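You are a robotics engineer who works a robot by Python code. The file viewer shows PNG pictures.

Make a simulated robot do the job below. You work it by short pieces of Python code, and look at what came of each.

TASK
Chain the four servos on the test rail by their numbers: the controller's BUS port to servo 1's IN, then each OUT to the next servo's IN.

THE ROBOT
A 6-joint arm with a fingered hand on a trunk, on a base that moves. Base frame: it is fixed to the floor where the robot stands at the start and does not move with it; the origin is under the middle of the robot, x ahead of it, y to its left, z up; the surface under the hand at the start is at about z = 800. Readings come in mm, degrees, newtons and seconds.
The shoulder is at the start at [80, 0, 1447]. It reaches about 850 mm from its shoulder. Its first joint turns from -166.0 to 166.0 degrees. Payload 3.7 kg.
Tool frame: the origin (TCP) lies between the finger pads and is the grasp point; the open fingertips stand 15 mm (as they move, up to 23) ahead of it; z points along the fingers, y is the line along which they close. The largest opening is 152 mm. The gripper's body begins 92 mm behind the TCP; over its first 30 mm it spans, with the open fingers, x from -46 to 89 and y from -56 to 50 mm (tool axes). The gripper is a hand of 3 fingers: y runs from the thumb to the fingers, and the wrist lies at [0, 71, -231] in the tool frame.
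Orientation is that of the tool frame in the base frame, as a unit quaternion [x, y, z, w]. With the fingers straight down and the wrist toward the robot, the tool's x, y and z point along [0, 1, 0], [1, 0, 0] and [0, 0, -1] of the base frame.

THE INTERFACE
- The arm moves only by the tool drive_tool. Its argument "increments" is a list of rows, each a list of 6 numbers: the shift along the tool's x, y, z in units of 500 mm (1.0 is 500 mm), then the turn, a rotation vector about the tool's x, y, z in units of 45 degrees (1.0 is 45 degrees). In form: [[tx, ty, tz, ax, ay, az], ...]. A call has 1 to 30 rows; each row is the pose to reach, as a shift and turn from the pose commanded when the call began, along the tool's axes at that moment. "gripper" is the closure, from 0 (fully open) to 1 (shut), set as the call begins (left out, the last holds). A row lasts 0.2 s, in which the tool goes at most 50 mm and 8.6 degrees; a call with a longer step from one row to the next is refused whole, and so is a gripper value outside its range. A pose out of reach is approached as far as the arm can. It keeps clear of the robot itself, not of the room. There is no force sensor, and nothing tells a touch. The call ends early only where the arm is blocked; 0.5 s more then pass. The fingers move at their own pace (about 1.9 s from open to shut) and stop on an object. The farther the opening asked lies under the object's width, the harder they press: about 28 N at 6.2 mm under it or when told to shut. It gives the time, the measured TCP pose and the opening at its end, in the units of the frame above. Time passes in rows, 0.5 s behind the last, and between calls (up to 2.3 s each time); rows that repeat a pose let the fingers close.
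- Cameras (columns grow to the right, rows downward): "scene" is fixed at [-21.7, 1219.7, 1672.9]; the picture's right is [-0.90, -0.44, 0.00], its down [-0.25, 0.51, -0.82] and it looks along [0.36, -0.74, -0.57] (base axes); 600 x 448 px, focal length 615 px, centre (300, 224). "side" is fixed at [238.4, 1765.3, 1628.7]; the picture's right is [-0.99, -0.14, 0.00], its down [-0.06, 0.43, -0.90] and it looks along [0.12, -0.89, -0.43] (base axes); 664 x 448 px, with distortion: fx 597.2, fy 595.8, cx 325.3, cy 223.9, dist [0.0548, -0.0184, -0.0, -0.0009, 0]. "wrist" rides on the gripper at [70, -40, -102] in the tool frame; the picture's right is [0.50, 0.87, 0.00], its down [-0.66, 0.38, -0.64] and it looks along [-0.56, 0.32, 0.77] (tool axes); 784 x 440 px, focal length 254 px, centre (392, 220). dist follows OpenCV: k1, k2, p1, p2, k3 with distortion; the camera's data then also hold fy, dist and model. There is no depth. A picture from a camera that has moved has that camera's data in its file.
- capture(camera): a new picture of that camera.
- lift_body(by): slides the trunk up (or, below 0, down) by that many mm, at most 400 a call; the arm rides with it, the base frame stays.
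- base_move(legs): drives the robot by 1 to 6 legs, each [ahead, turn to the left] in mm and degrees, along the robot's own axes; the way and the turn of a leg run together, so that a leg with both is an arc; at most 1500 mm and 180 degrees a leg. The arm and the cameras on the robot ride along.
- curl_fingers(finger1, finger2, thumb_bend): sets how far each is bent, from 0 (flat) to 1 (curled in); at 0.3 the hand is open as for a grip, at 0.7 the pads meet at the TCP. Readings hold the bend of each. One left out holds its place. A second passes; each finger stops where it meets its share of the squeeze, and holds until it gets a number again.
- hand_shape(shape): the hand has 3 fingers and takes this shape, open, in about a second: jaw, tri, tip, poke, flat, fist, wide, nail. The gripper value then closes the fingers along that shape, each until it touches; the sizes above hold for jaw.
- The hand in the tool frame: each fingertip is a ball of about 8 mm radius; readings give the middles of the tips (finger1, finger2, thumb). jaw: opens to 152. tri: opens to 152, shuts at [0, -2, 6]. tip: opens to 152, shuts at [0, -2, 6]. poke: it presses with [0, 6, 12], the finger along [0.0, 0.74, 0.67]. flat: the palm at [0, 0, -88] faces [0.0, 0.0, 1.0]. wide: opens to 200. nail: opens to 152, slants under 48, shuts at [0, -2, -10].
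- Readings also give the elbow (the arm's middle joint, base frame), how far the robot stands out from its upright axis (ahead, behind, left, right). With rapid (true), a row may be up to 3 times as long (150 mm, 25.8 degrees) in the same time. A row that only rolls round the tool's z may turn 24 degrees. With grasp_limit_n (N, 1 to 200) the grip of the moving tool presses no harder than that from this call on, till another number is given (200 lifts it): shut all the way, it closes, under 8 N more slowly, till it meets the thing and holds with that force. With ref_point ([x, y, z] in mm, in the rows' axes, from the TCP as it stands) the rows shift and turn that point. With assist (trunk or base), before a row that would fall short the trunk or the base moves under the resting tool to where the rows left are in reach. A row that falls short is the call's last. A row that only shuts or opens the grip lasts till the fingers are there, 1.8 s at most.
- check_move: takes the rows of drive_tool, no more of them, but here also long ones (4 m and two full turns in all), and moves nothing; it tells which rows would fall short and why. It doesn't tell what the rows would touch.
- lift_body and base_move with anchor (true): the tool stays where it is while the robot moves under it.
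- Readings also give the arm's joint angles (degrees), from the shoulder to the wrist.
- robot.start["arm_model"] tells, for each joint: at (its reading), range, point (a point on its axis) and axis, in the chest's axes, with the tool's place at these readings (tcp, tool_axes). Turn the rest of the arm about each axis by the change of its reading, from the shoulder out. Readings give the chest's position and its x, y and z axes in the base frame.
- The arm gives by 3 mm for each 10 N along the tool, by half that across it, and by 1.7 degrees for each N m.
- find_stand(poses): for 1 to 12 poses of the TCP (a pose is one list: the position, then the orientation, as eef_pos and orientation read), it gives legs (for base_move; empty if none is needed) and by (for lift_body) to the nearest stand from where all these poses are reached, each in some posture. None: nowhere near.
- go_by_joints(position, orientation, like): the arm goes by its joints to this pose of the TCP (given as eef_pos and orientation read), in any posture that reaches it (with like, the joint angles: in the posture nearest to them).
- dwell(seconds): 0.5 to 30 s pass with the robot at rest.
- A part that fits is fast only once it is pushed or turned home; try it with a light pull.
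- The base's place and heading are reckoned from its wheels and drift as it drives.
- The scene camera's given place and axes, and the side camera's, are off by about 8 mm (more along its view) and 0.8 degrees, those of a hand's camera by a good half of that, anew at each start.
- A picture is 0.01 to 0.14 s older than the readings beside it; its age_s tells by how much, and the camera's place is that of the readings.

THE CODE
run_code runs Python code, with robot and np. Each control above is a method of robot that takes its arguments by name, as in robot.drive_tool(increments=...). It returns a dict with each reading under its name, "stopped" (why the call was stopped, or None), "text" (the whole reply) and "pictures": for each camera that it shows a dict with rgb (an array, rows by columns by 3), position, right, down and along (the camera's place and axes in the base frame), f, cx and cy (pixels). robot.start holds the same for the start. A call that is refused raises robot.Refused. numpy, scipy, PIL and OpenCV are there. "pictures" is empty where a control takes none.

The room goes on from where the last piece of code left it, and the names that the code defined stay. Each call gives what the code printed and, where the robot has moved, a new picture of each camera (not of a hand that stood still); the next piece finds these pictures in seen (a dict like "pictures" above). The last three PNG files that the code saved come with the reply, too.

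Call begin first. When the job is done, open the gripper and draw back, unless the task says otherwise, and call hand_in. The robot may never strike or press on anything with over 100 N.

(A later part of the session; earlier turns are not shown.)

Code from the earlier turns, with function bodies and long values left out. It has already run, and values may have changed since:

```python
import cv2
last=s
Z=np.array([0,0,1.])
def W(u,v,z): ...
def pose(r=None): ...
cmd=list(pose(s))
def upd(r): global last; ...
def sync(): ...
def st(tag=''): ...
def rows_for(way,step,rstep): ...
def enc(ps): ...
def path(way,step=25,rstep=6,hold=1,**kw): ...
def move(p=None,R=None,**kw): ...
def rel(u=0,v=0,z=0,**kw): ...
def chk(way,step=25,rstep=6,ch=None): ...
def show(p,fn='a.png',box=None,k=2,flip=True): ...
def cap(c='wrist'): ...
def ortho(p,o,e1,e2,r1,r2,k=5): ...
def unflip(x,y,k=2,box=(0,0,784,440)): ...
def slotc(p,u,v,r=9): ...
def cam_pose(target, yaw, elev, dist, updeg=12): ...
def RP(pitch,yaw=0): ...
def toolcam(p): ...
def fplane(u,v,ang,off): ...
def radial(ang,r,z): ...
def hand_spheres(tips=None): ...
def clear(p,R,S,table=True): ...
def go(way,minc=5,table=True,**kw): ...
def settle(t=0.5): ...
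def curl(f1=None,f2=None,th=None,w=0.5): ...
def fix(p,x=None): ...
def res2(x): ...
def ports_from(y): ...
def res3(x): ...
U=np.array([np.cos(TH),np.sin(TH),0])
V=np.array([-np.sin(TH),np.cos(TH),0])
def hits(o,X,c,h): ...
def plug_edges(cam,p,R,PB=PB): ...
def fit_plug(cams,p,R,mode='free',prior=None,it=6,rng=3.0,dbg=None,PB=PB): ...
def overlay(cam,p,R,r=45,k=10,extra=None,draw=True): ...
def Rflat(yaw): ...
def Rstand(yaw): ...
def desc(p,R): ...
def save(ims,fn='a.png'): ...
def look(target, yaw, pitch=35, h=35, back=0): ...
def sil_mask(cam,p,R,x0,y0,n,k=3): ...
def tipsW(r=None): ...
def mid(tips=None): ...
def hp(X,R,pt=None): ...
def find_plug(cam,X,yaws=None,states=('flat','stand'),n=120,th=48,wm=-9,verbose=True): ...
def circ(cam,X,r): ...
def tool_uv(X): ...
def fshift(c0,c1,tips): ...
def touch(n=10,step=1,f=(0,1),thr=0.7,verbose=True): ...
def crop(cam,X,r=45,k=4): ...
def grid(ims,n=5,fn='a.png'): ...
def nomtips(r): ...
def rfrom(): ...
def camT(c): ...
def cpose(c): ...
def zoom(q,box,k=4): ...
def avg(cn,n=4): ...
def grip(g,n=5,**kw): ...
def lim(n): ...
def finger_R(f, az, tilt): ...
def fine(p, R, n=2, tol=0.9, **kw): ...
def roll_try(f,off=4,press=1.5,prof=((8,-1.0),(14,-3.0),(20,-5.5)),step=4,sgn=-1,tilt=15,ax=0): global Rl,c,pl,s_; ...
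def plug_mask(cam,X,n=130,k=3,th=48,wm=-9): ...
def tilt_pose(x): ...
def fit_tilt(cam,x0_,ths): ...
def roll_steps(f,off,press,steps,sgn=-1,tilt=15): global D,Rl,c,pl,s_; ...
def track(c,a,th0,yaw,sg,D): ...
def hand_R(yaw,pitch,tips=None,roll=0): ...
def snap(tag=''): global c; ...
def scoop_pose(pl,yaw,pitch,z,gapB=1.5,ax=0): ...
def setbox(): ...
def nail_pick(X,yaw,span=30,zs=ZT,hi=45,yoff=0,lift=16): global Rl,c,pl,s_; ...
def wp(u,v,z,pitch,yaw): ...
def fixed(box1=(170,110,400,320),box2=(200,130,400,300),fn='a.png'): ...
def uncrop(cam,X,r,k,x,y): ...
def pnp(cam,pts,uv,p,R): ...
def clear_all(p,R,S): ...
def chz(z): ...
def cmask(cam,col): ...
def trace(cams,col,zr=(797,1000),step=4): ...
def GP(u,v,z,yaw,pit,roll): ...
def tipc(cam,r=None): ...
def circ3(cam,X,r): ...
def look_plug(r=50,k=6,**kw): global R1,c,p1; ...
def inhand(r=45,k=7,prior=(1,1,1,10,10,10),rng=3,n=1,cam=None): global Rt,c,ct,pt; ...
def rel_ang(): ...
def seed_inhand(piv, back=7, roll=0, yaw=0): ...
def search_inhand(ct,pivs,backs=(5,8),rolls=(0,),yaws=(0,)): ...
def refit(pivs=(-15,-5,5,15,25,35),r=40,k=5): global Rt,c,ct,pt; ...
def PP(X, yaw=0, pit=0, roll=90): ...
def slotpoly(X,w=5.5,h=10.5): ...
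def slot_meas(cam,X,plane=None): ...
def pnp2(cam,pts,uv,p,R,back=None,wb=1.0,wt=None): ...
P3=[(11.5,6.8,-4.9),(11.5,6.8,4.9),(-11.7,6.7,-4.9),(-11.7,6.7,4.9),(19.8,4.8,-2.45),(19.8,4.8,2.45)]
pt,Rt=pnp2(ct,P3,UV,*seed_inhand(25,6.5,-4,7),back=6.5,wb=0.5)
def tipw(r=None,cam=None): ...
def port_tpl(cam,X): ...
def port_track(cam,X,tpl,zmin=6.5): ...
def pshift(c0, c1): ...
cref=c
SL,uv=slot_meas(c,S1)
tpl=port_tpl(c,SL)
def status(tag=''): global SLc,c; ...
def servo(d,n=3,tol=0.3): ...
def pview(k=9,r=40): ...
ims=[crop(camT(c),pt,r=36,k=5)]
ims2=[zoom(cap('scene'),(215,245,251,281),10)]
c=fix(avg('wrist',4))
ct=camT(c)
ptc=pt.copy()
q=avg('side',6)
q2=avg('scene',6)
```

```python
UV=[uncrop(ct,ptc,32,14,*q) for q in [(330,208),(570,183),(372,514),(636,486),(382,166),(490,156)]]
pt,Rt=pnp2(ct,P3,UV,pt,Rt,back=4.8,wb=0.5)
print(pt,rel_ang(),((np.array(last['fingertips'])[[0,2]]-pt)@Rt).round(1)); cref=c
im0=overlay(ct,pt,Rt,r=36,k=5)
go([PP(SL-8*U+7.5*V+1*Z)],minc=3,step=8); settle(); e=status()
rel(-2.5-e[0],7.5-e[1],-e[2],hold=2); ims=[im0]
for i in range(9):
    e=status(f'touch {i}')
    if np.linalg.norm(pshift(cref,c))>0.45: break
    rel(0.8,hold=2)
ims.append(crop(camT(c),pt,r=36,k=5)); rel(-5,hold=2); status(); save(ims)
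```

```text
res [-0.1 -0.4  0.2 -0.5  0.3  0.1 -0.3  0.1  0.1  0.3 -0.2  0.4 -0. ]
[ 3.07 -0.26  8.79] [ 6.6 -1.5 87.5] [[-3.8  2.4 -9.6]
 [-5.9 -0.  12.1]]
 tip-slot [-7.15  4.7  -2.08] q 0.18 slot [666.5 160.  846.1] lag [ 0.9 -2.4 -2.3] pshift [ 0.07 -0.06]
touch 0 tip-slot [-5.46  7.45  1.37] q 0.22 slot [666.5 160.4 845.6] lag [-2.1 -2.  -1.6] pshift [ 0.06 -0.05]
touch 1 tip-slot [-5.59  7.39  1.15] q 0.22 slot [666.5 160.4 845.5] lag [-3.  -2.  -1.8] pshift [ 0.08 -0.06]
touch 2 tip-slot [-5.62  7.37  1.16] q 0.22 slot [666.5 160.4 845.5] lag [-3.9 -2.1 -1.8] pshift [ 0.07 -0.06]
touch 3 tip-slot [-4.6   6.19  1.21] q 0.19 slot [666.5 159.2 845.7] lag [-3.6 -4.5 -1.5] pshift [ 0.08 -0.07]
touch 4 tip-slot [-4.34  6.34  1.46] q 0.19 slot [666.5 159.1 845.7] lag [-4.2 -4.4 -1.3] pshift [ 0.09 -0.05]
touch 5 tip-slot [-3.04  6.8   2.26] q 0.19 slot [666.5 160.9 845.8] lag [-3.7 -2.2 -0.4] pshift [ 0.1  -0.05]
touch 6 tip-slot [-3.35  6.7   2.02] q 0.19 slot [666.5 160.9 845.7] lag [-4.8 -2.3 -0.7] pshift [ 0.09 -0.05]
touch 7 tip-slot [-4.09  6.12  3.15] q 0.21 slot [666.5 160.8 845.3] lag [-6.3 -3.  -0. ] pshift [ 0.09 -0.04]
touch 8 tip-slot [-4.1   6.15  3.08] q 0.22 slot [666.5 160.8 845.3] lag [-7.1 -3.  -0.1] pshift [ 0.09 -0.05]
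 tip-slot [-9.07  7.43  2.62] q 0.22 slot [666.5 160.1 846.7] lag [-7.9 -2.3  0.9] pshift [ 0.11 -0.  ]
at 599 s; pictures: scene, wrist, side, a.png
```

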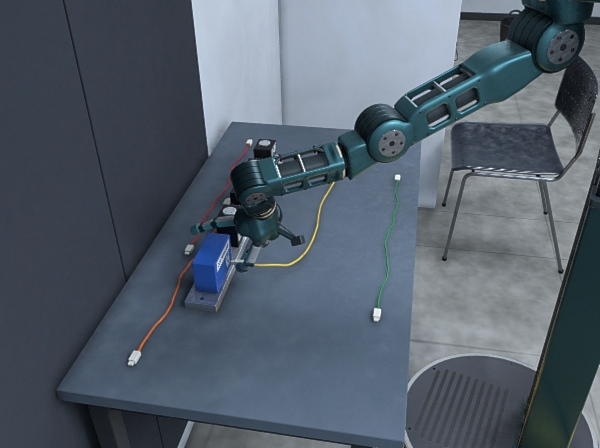

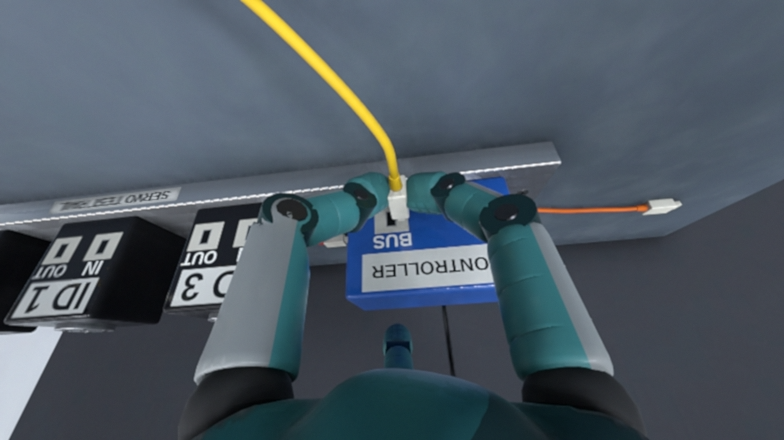

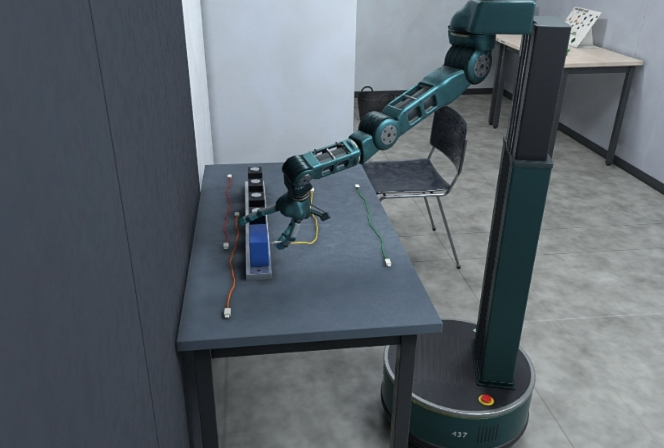

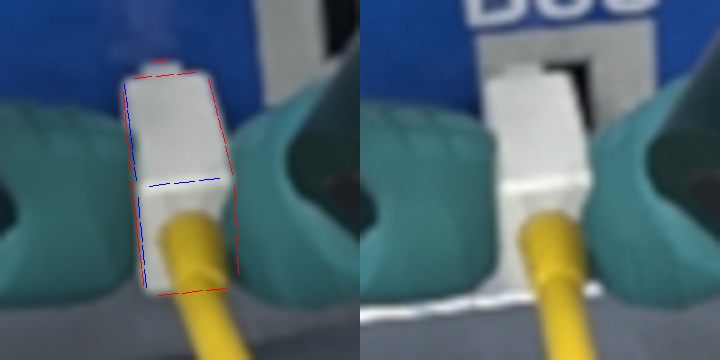

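```python
st(); print(last['text'][:1200]); print(clear_all(*pose(),hand_spheres()))
print(robot.check_move(increments=enc([(cmd[0]+W(k,0,0),cmd[1]) for k in (5,10,15,20)]))['text'][:900])
fixed(box1=(180,200,290,300),box2=(225,190,325,270),fn='b.png')
```

```text
t 599.2 T [638.   167.08 857.7 ] err [-6.26 -1.25  0.1 ] rerr [-0.05  0.27 -0.04] open 6.0 q [ -41.2   58.5    0.    24.9  -26.4 -100.   -21.4] chest [-0.3, 0.4, 1299.2]
time_s: 599.2
eef_pos: [569.8, 332.1, 857.7]
orientation: [0.184, 0.962, 0.087, 0.18]
opening: 6.0
shape: fingers
bend: [0.69, 0.04, 0.67]
fingertips: [[10.9, 5.9, 5.1], [-97.7, 57.3, -12.0], [0.1, -13.2, 6.5]]
joint angles: [-41.2, 58.5, 0.0, 24.9, -26.4, -100.0, -21.4]
elbow: [311.8, 202.9, 1149.7]
joints allow a turn about the tool's z of: [50.0, -140.0]
trunk travel left (down, up): [-660.0, 180.0]
robot x, y, heading: [1.0, 0.7, 0.0]
stands out: [681.0, 268.0, 435.0, 304.0]
chest position: [-0.3, 0.4, 1299.2]
chest axes: [[1.0, 0.0, 0.0], [0.0, 1.0, -0.0001], [0.0, 0.0001, 1.0]]
{'ctl': 16.7}
would fall short: row 2, 3, 4 (row 2: the arm is stretched; short by 6.0 mm and 0.0 degrees; the last pose is in reach with the trunk moved by -50.0 mm; with assist the robot looks for a place from which the rows are in reach)
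fingertips at the last pose, as now bent (base frame): [[584.0, 346.0, 852.0], [688.0, 349.0, 913.0], [587.0, 325.0, 850.0]]
at 599 s; pictures: scene, wrist, side, b.png
```

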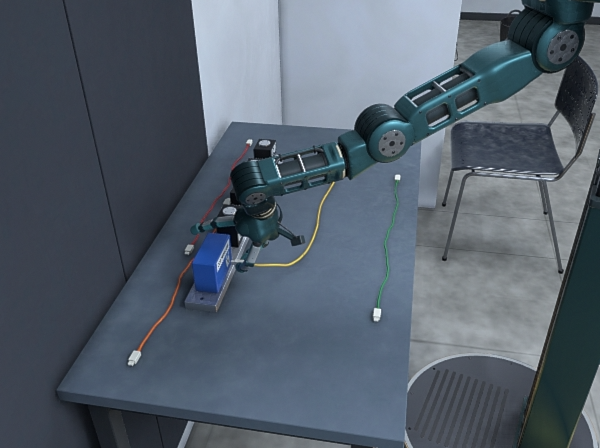

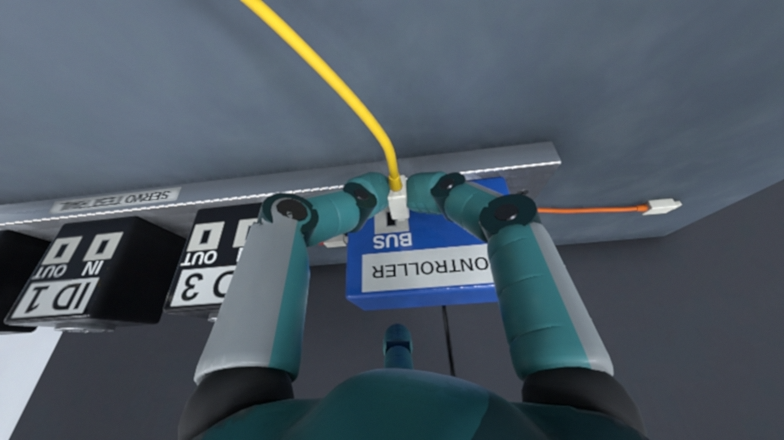

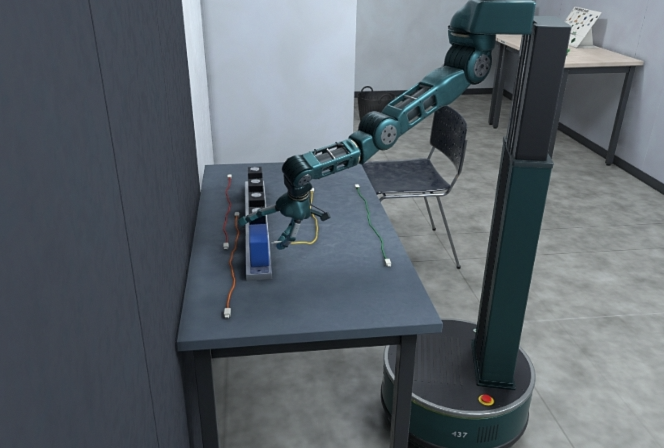

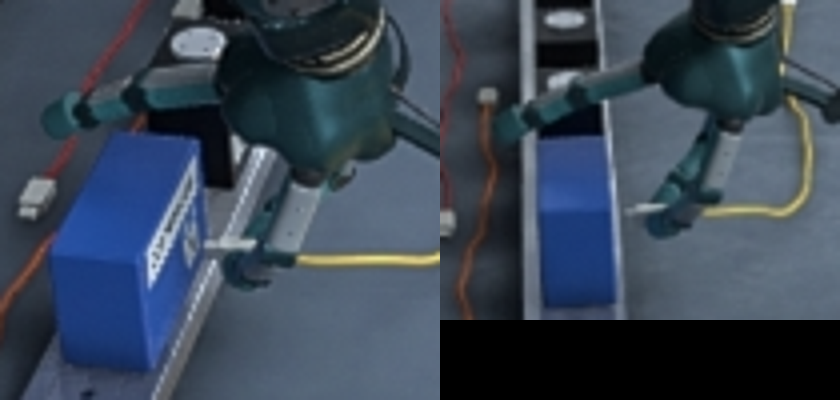

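```python
sync(); rel(-4)
upd(robot.lift_body(by=-35,anchor=True)); settle(); sync(); st()
go([PP(SL-7*U+7.5*V)],minc=3,step=8); settle(); e=status()
rel(-2-e[0],7.5-e[1],-e[2],hold=2); ims=[]
for i in range(9):
    e=status(f'touch {i}')
    if np.linalg.norm(pshift(cref,c))>0.45: break
    rel(0.9,hold=2)
ims.append(crop(camT(c),pt,r=36,k=8)); rel(-5,hold=2); status(); save(ims); st()
```

```text
t 601.6 T [632.83 166.03 859.2 ] err [0. 0. 0.] rerr [0. 0. 0.] open 6.0 q [ -41.4   54.2    0.    41.8  -28.  -111.3  -27.2] chest [0.5, -0.4, 1265.2]
 tip-slot [-6.63  5.98 -1.84] q 0.2 slot [666.5 161.3 845.9] lag [ 0.4  0.2 -1.3] pshift [ 0.13 -0.02]
touch 0 tip-slot [-1.88  8.04 -0.47] q 0.2 slot [666.5 160.7 845.1] lag [ 0.5  0.1 -2.5] pshift [ 0.12 -0.02]
touch 1 tip-slot [-1.28  8.61 -0.  ] q 0.22 slot [666.5 160.9 845.8] lag [ 0.2  0.9 -1.4] pshift [ 0.12 -0.  ]
touch 2 tip-slot [ 0.14  8.84 -0.5 ] q 0.22 slot [666.5 160.1 846.7] lag [ 0.8  0.4 -0.9] pshift [0.13 0.01]
touch 3 tip-slot [0.73 7.91 0.23] q 0.22 slot [666.5 159.1 846.9] lag [ 0.4 -1.6 -0. ] pshift [ 0.12 -0.01]
touch 4 tip-slot [1.19 6.95 0.66] q 0.2 slot [666.5 160.8 846.9] lag [-0.  -0.8  0.4] pshift [ 0.12 -0.02]
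touch 5 tip-slot [1.55 7.51 0.53] q 0.2 slot [666.5 160.7 846.7] lag [-0.6 -0.4  0.1] pshift [ 0.13 -0.17]
touch 6 tip-slot [ 2.07  7.29 -0.49] q 0.2 slot [666.5 160.  846.3] lag [-0.9 -1.3 -1.3] pshift [ 0.08 -0.48]
 tip-slot [-2.29  7.77 -0.35] q 0.22 slot [666.5 161.2 846.1] lag [-0.3  0.3 -1.4] pshift [ 0.15 -0.01]
 t 608.7 T [642.53 167.69 854.1 ] err [-0.91  0.64 -2.27] rerr [ 0.1   0.32 -0.01] open 6.0 q [ -41.    58.3    0.    32.2  -27.2 -106.3  -24.9] chest [0.5, 0.4, 1265.9]
at 609 s; pictures: scene, wrist, side, a.png
```

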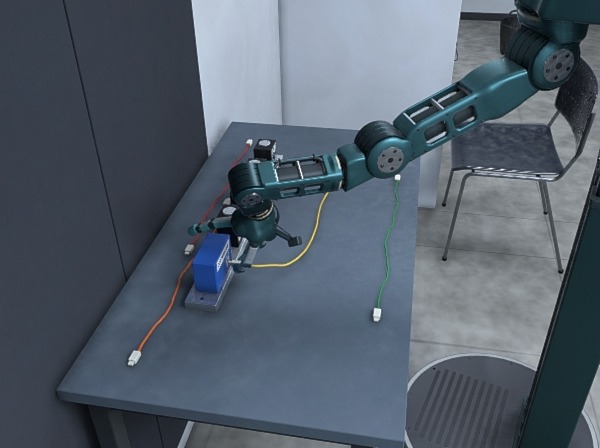

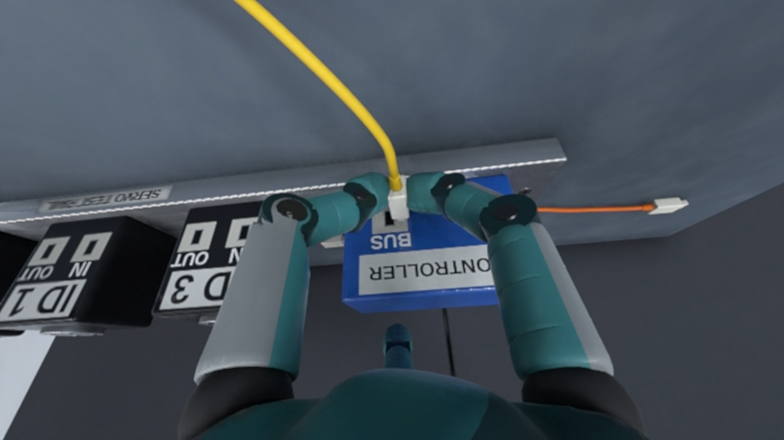

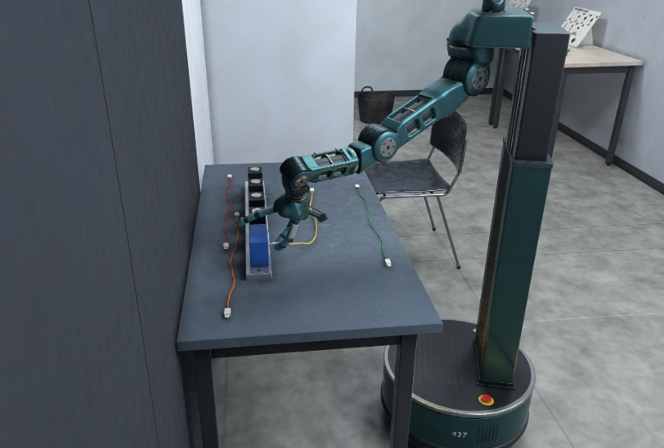

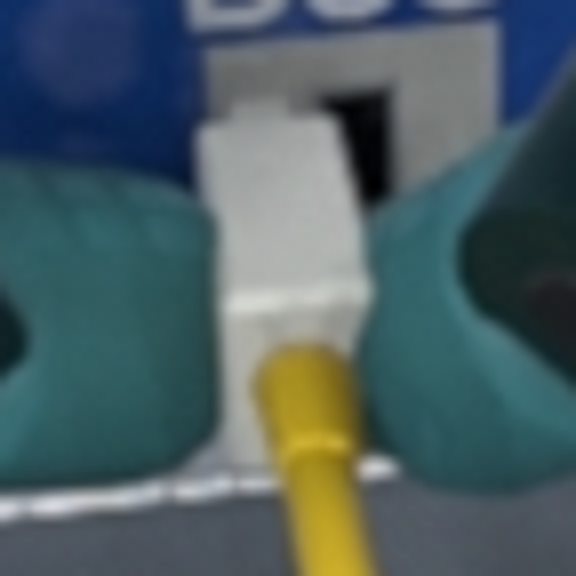

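```python
def replane(X,u0,cam):
    o=cam['position']; d=X-o; return o+d*(u0-o@U)/(d@U)
SL=replane(SLc,667.8,c); cref=c
rel(-2); rel(v=-7.5,hold=2); servo(3,4,tol=0.25); e=status(); ims=[pview(k=12,r=25)]
for i in range(7):
    corr=-e[1:]*(0.7 if e[0]<0.8 else 0)
    rel(1.0,*corr,hold=2); e=status(f'step {i}'); ims.append(crop(camT(c),pt+Rt[:,0]*10,r=25,k=12))
    if np.linalg.norm(pshift(cref,c))>0.5: break
grid([cv2.resize(i,(450,450)) for i in ims],4)
```

```text
servo 3 tip-slot [-6.82 -0.67  0.4 ] q 0.19 slot [667.8 160.3 844.5] lag [-1.5 -1.5 -2.2] pshift [ 0.03 -0.02]
servo 3 tip-slot [-2.74  0.42 -0.27] q 0.23 slot [667.8 160.4 844.6] lag [-1.3 -1.  -2.4] pshift [ 0.02 -0.02]
servo 3 tip-slot [-1.28  0.74 -0.27] q 0.23 slot [667.8 160.5 846.2] lag [ 0.4 -0.1 -1.2] pshift [ 0.03 -0.02]
servo 3 tip-slot [-3.59 -0.57 -1.11] q 0.23 slot [667.8 160.6 845.1] lag [-0.1 -0.6 -3.3] pshift [ 0.04 -0.02]
 tip-slot [-2.65  0.12  1.13] q 0.26 slot [667.8 159.7 846.3] lag [ 0.2 -1.3 -1. ] pshift [ 0.04 -0.01]
step 0 tip-slot [-0.71  0.33  0.69] q 0.23 slot [667.8 160.3 845.8] lag [ 1.1 -0.5 -1.2] pshift [ 0.04 -0.01]
step 1 tip-slot [-0.86  0.36  0.31] q 0.26 slot [667.8 161.4 845.4] lag [ 0.   0.9 -1.4] pshift [ 0.1  -0.15]
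step 2 tip-slot [-0.28  0.62  0.21] q 0.28 slot [667.8 161.4 845.4] lag [-0.4  1.4 -1.3] pshift [ 0.09 -0.36]
step 3 tip-slot [0.76 0.11 0.19] q 0.26 slot [667.8 160.1 845.3] lag [-0.4 -0.  -1.3] pshift [ 0.07 -0.27]
step 4 tip-slot [ 0.72  0.33 -0.19] q 0.28 slot [667.8 159.5 845.4] lag [-1.4 -0.2 -1.5] pshift [ 0.11 -0.62]
at 617 s; pictures: scene, wrist, side, a.png
```

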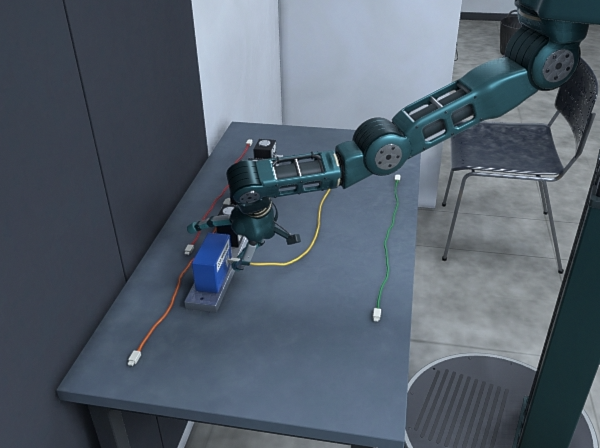

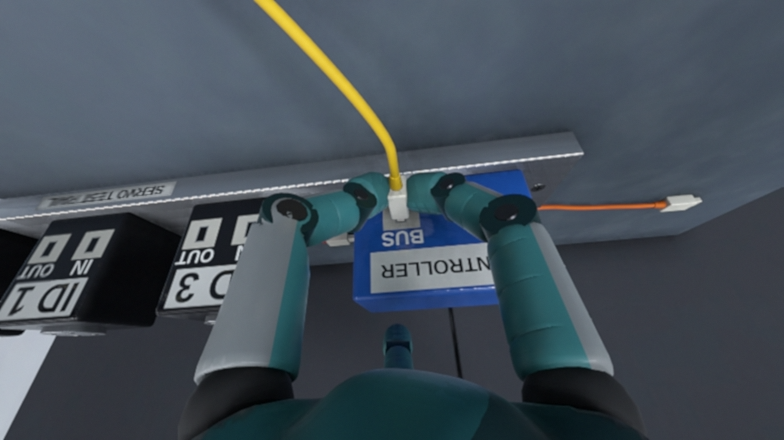

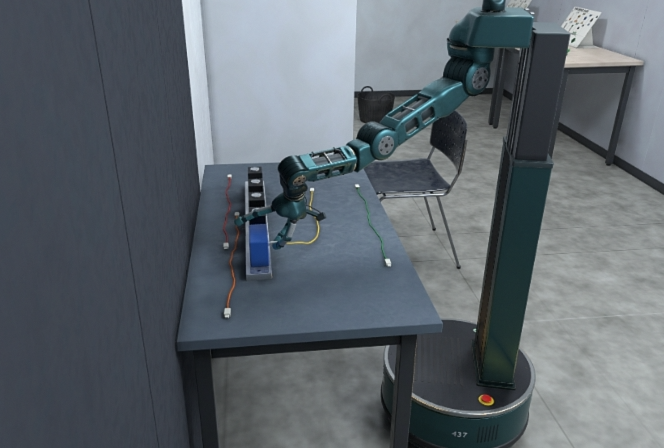

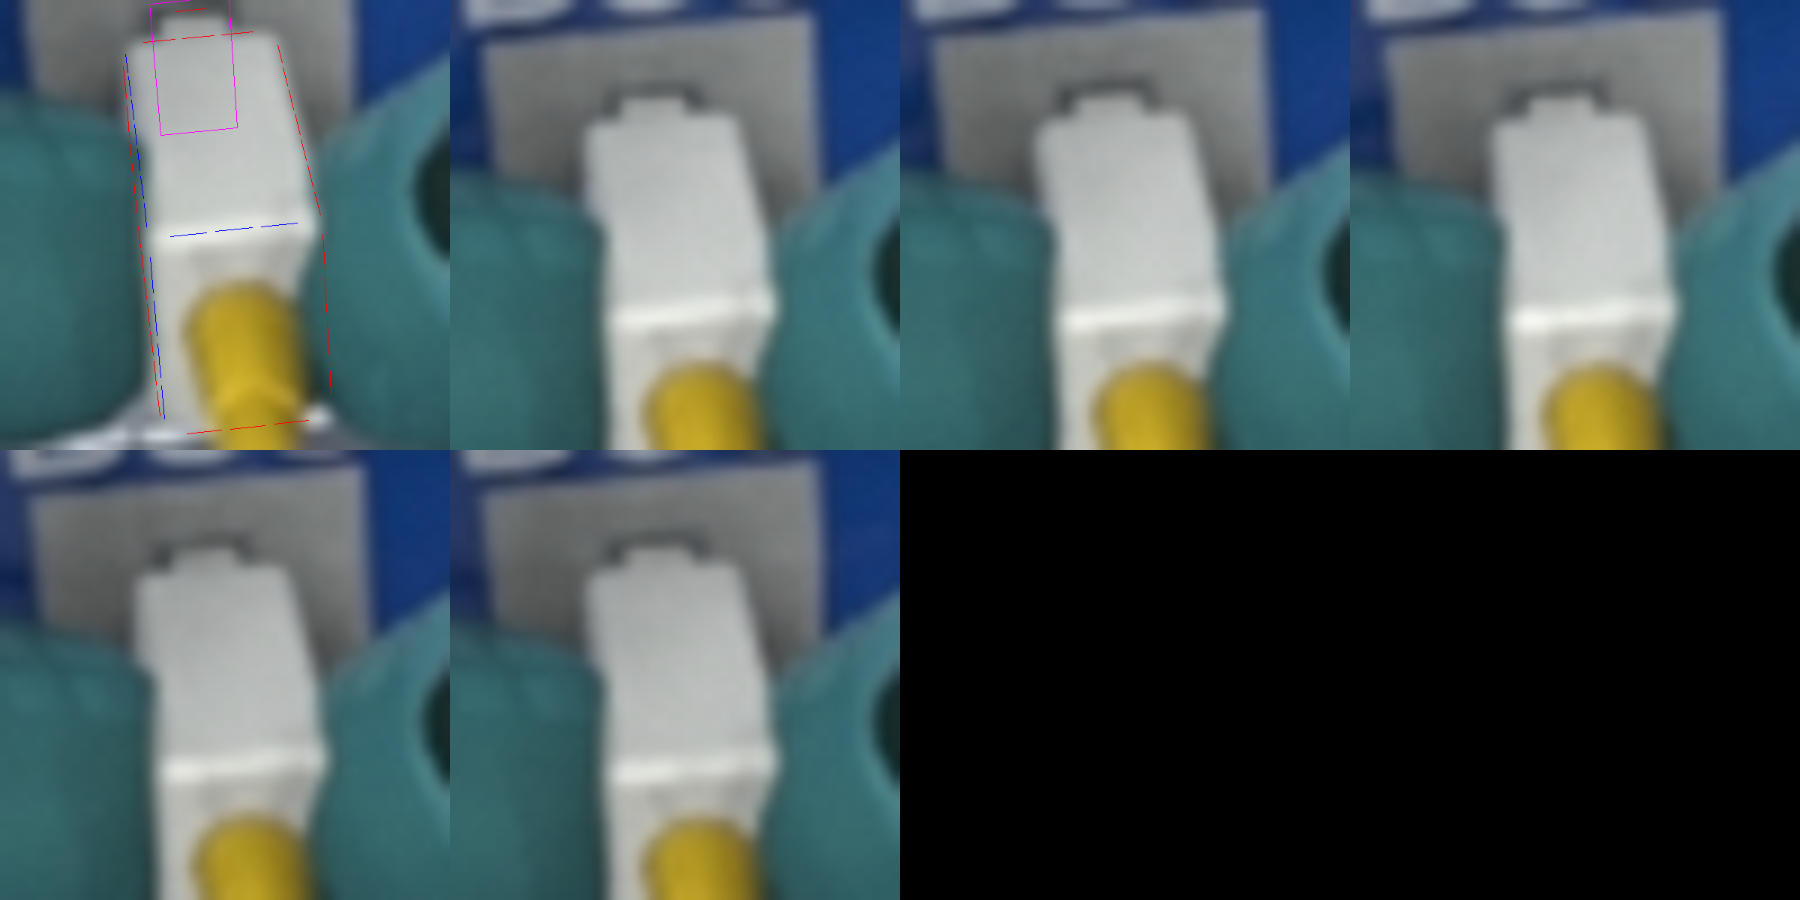

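```python
ims=[]
for i in range(4):
    rel(0,0,0.6,hold=2); e=status(f'up {i}'); ims.append(crop(camT(c),pt+Rt[:,0]*10,r=25,k=9))
    if abs(pshift(cref,c)[1])<0.2 and e[0]>1.2: break
save(ims)
```

```text
up 0 tip-slot [ 1.75 -0.02 -0.12] q 0.25 slot [667.8 159.6 844.5] lag [-0.4 -0.6 -2.9] pshift [ 0.03 -0.44]
up 1 tip-slot [ 1.6  -0.24  0.15] q 0.26 slot [667.8 159.6 844.4] lag [-0.5 -0.8 -3.3] pshift [ 0.08 -0.02]
at 618 s; pictures: scene, wrist, side, a.png
```

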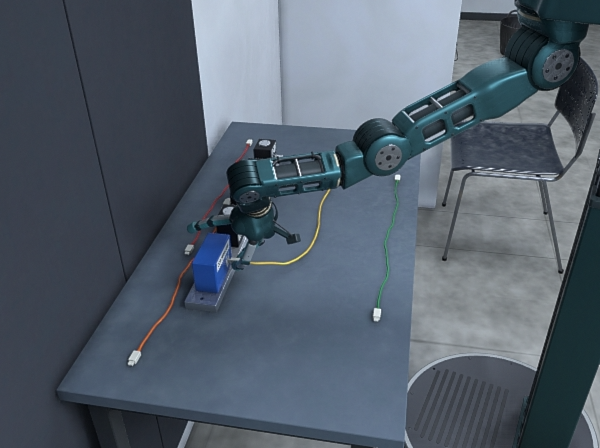

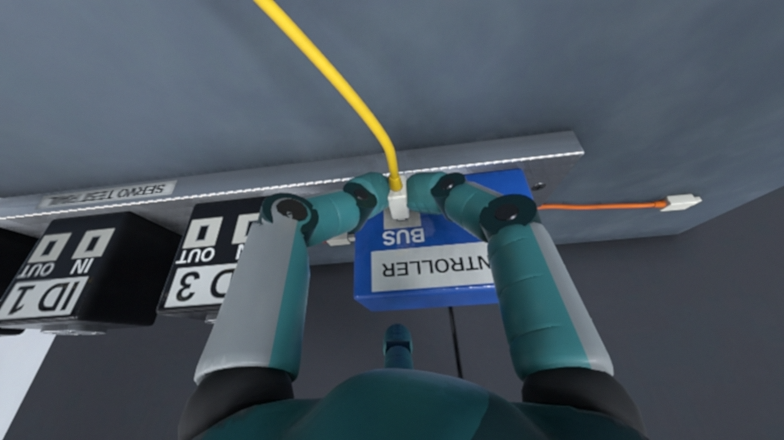

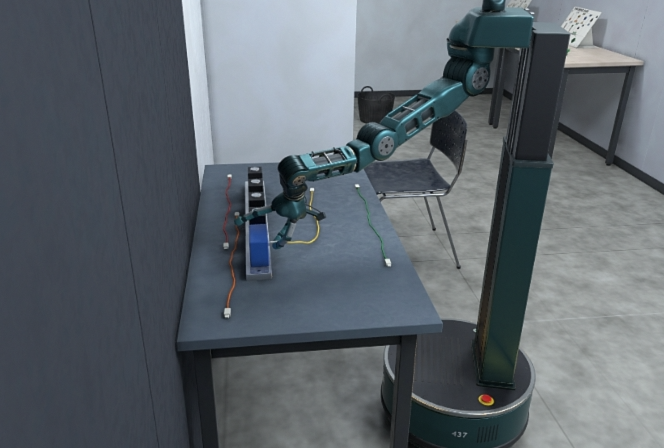

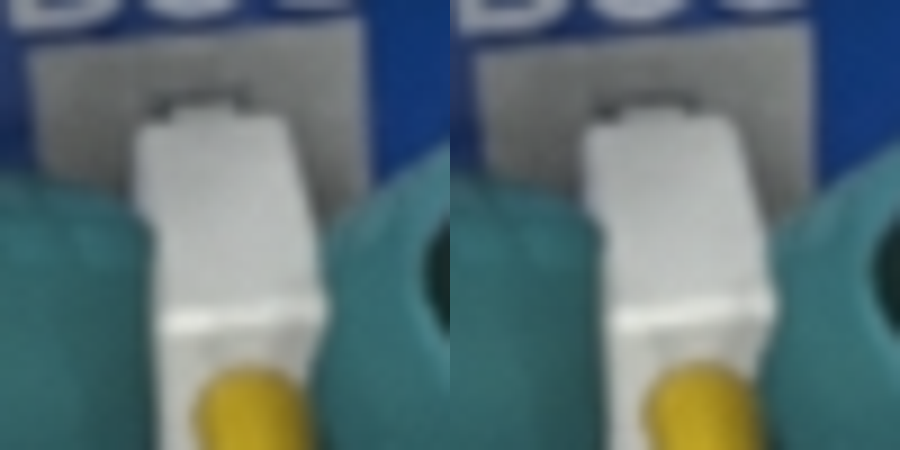

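```python
ims=[];ims2=[]
for i in range(6):
    rel(1.5,0,0.15,hold=2); e=status(f'in {i}'); ims.append(crop(camT(c),pt+Rt[:,0]*10,r=30,k=5)); ims2.append(zoom(avg('scene',2),(215,248,245,278),10))
    if np.linalg.norm(pshift(cref,c))>1.6: break
grid(ims+ims2,len(ims))
```

```text
in 0 tip-slot [ 1.84 -0.48  1.02] q 0.27 slot [667.8 160.7 845.6] lag [-1.8  0.1 -1.3] pshift [ 0.08 -0.05]
in 1 tip-slot [ 2.61 -0.51  0.7 ] q 0.28 slot [667.8 159.8 846.2] lag [-2.5 -0.8 -1.2] pshift [ 0.06 -0.29]
in 2 tip-slot [ 4.03 -0.4   0.31] q 0.28 slot [667.8 161.1 846.5] lag [-2.5  0.6 -1.3] pshift [ 0.06 -0.55]
in 3 tip-slot [5.25 0.46 0.05] q 0.32 slot [667.8 160.5 845.8] lag [-2.8  0.8 -2.4] pshift [ 0.3  -1.43]
in 4 tip-slot [5.99 0.91 0.69] q 0.35 slot [667.8 159.1 846. ] lag [-3.6 -0.1 -1.7] pshift [ 0.69 -1.52]
at 622 s; pictures: scene, wrist, side, a.png
```

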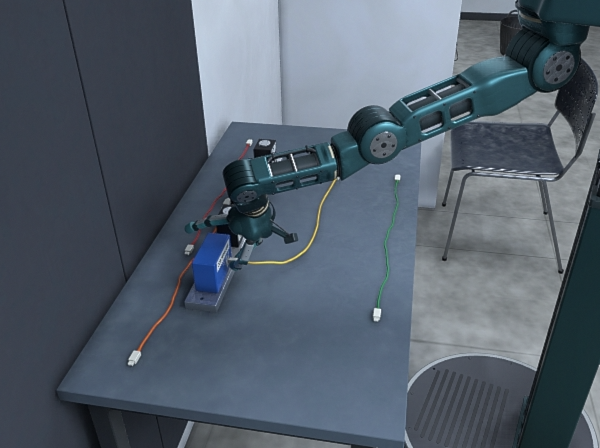

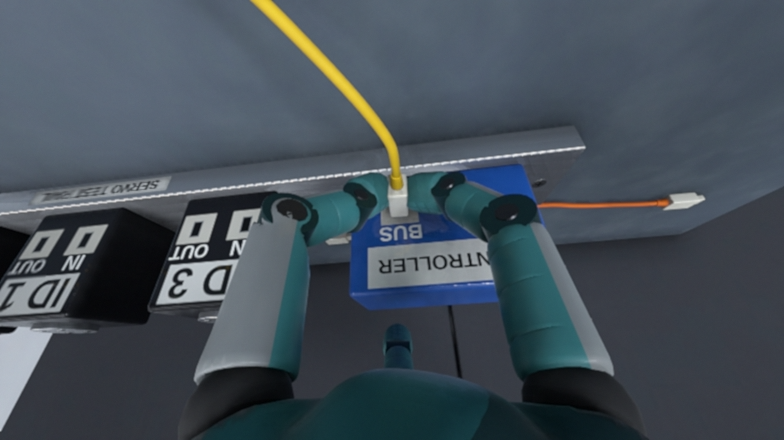

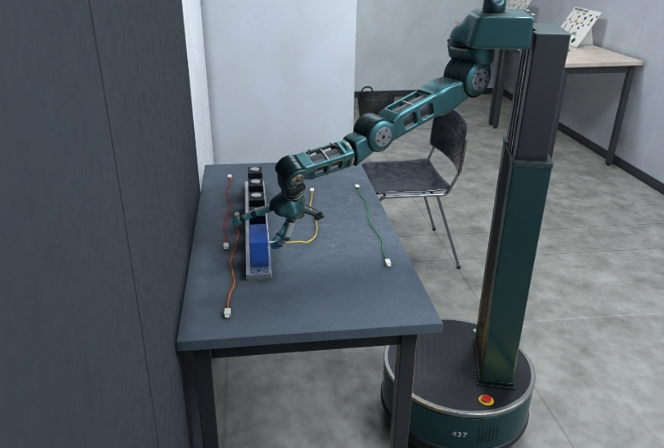

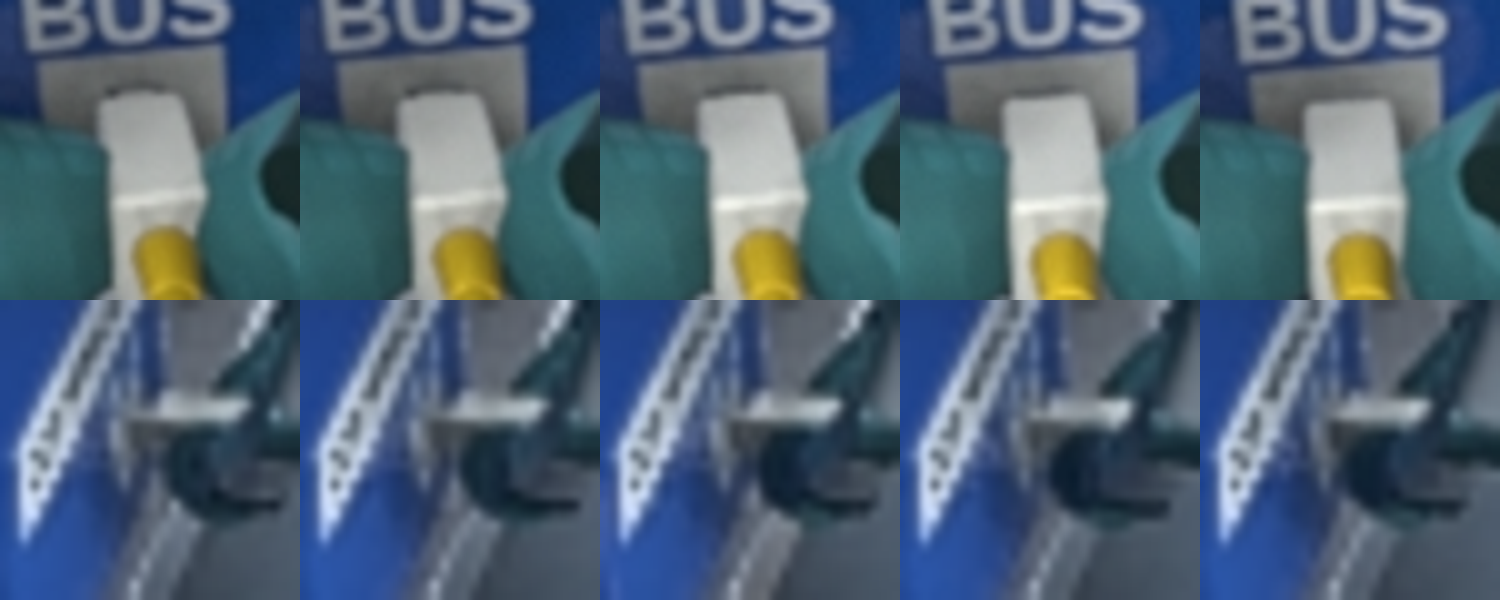

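```python
ims=[];ims2=[]
for i in range(5):
    rel(1.5,-0.2,0.1,hold=2); e=status(f'in {i}'); print('   ',last['fingertips'][0],last['fingertips'][2],last['joint angles'][3]); ims.append(crop(camT(c),pt+Rt[:,0]*10,r=30,k=6)); ims2.append(zoom(avg('scene',3),(215,248,245,278),12))
    if np.linalg.norm(pshift(cref,c))>4: break
grid(ims+ims2,len(ims))
```

```text
in 0 tip-slot [9.36 0.32 0.88] q 0.37 slot [667.8 159.9 845.2] lag [-1.8  0.3 -2.6] pshift [ 0.86 -1.22]
    [10.4, 6.3, 6.4] [0.1, -13.2, 6.5] 10.8
in 1 tip-slot [9.28 0.21 0.98] q 0.37 slot [667.8 159.8 845.2] lag [-3.3  0.4 -2.6] pshift [ 0.86 -1.29]
    [10.4, 6.3, 6.4] [0.1, -13.2, 6.5] 10.8
in 2 tip-slot [9.4  0.11 1.05] q 0.39 slot [667.8 159.9 845.2] lag [-4.7  0.5 -2.5] pshift [ 0.84 -1.31]
    [10.4, 6.3, 6.4] [0.0, -11.5, 5.8] 12.8
in 3 tip-slot [ 8.71 -0.34  1.55] q 0.42 slot [667.8 160.  844.9] lag [-6.9  0.3 -2.5] pshift [ 1.   -1.38]
    [11.9, 6.2, 5.6] [0.0, -11.5, 5.8] 15.3
in 4 tip-slot [ 8.69 -0.45  1.59] q 0.41 slot [667.8 160.1 844.9] lag [-8.4  0.5 -2.6] pshift [ 1.02 -1.3 ]
    [11.9, 6.2, 5.6] [0.0, -11.5, 5.8] 15.3
at 626 s; pictures: scene, wrist, side, a.png
```

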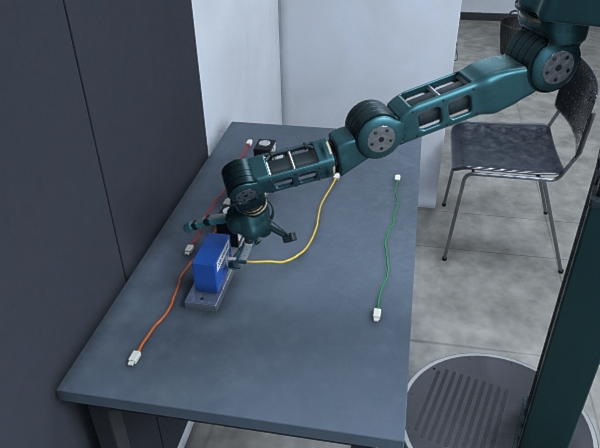

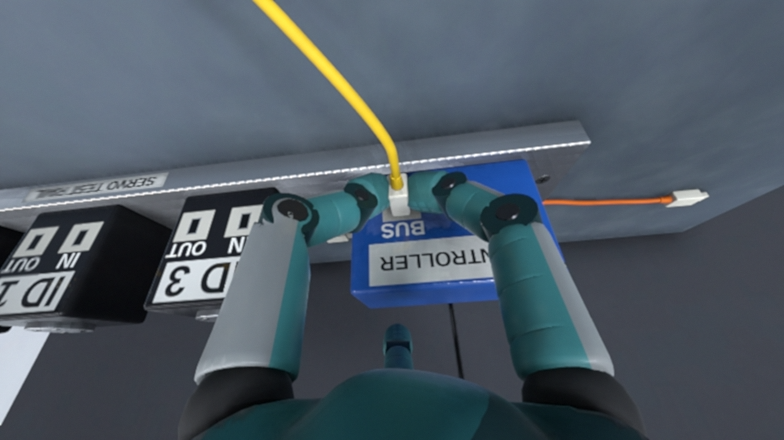

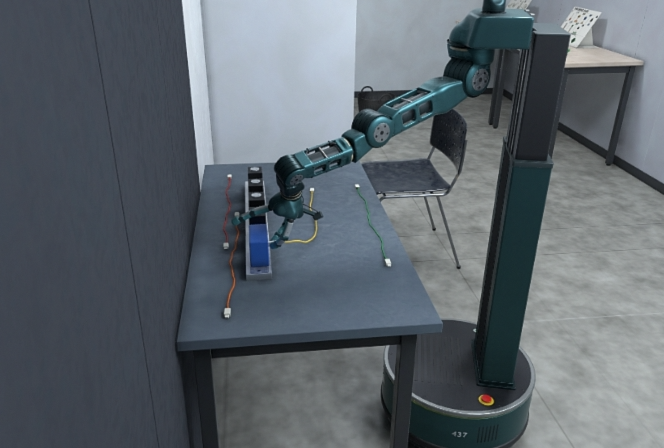

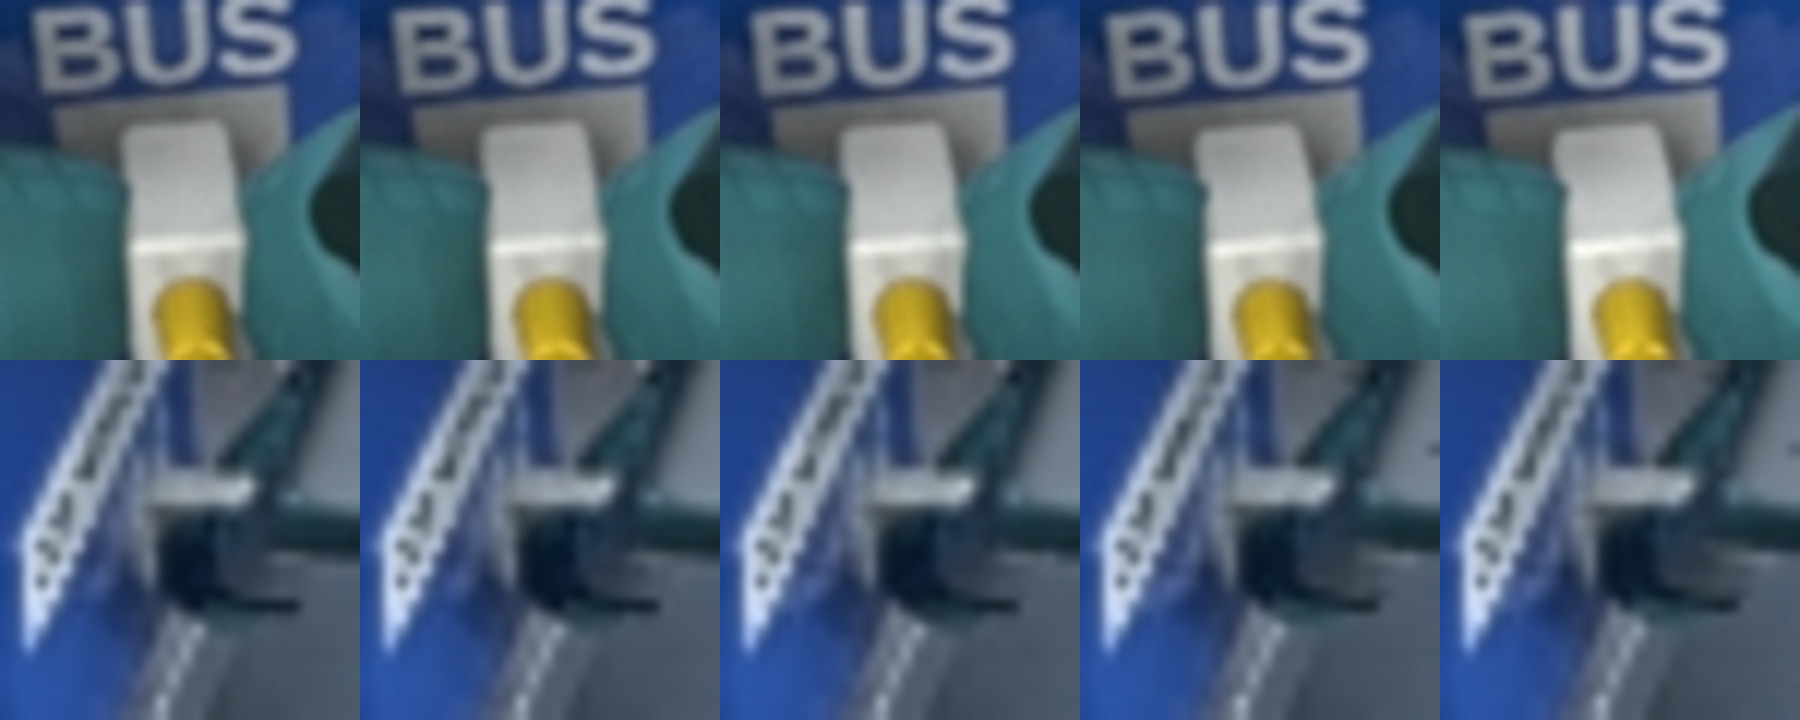

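```python
sync()
def face_img(cam,X,k=14): return ortho(cam,X,-V,-Z,(-16,16),(-16,12),k=k)
c=fix(avg('wrist',4)); SLc,_=port_track(c,SL,tpl,zmin=9.5); f0=face_img(c,SLc).copy()
def marks(im,k=14):
    im=im.copy()
    for z in (11,7): cv2.line(im,(0,int((16-z)*k)),(60,int((16-z)*k)),(255,0,0),1); cv2.line(im,(int(10*k),int((16-z)*k)),(int(12*k),int((16-z)*k)),(255,0,0),1)
    return im
s0=zoom(avg('scene',4),(215,248,247,276),14)
lim(5); settle(); rel(-2,hold=2); status(); rel(-2.5,hold=2); status()
c=fix(avg('wrist',4)); SLc,_=port_track(c,SL,tpl,zmin=9.5); f1=face_img(c,SLc); s1=zoom(avg('scene',4),(215,248,247,276),14)
grid([marks(f0),marks(f1),s0,s1],4); st()
```

```text
tip-slot [11.43 -0.08  2.43] q 0.46 slot [667.8 159.9 846.3] lag [ 4.6 -0.3  2. ] pshift [-1.1  -6.07]
 tip-slot [11.14 -0.    2.17] q 0.43 slot [667.8 160.3 845.3] lag [6.8 0.2 0.6] pshift [-1.14 -5.18]
 t 628.3 T [658.36 158.19 857.5 ] err [ 7.33 -0.27  1.7 ] rerr [ 0.13 -0.82 -0.11] open 7.9 q [ -39.7   62.1    0.    24.7  -27.1 -101.9  -24.3] chest [0.3, 0.5, 1263.9]
at 628 s; pictures: scene, wrist, side, a.png
```

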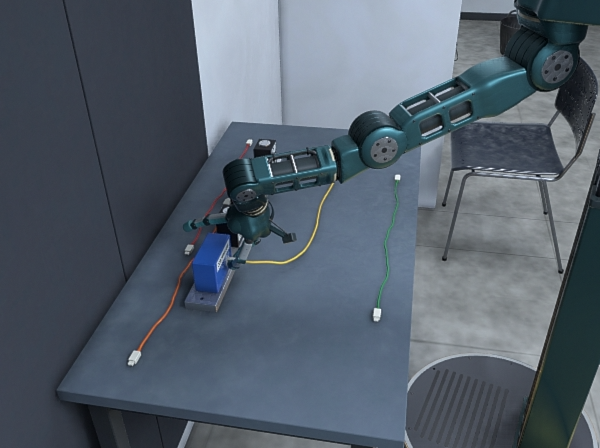

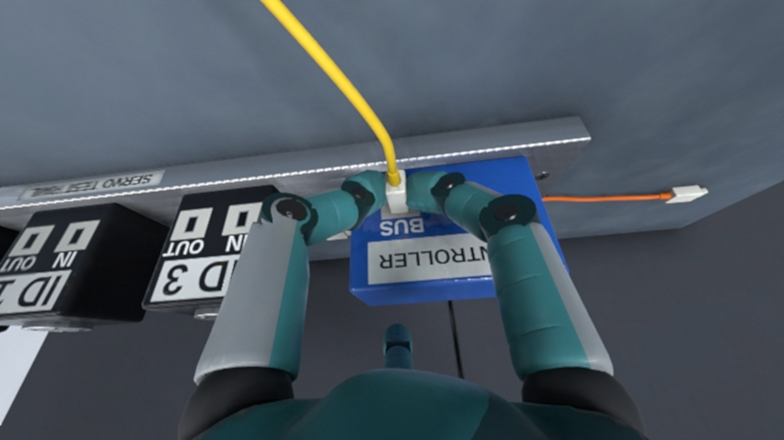

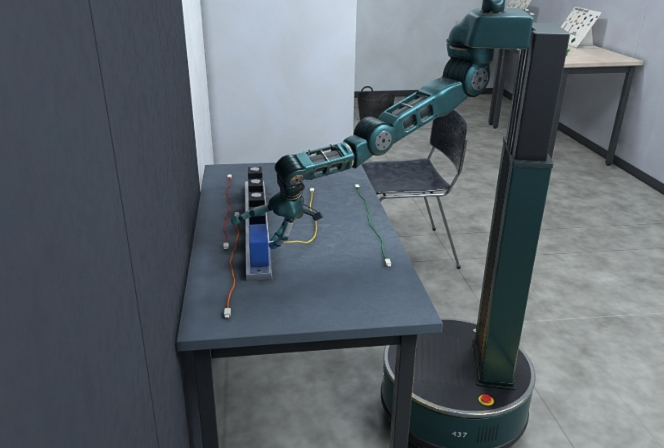

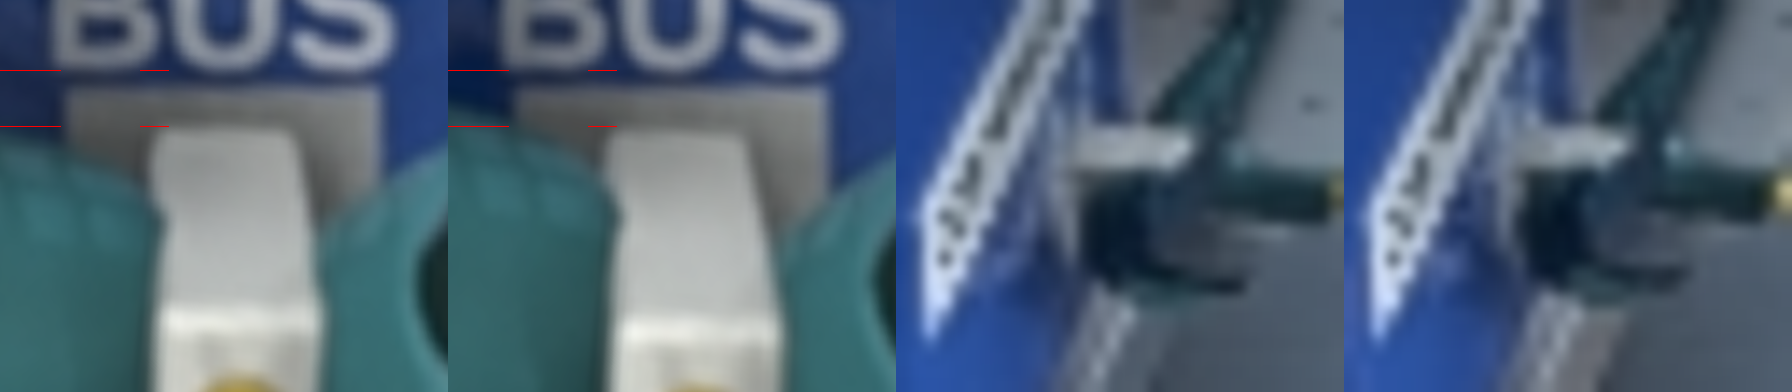

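```python
for i in range(4):
    rel(-2.5,hold=2); status()
c=fix(avg('wrist',4)); SLc,_=port_track(c,SL,tpl,zmin=9.5); f2=face_img(c,SLc); s2=zoom(avg('scene',4),(215,248,247,276),14)
grid([marks(f0),marks(f2),s0,s2],4); st()
```

```text
tip-slot [ 8.12 -0.41  2.86] q 0.42 slot [667.8 160.1 844.4] lag [ 6.2 -0.4  0.4] pshift [-1.48 -4.65]
 tip-slot [ 6.13 -0.34  3.2 ] q 0.42 slot [667.8 159.9 845.8] lag [ 6.7 -0.6  2.1] pshift [-2.08 -3.03]
 tip-slot [ 3.66 -0.58  2.06] q 0.32 slot [667.8 160.2 845.8] lag [ 6.8 -0.5  1.1] pshift [-4.01  1.16]
 tip-slot [ 1.8  -0.17  3.29] q 0.34 slot [667.8 160.  845.1] lag [ 7.4 -0.2  1.5] pshift [-5.66  2.43]
 t 631.7 T [648.45 158.36 859.2 ] err [ 7.41 -0.1   3.4 ] rerr [ 0.18 -0.72 -0.1 ] open 6.1 q [ -40.1   57.4    0.    35.3  -27.8 -107.2  -26.7] chest [-0.7, 0.5, 1264.1]
at 632 s; pictures: scene, wrist, side, a.png
```

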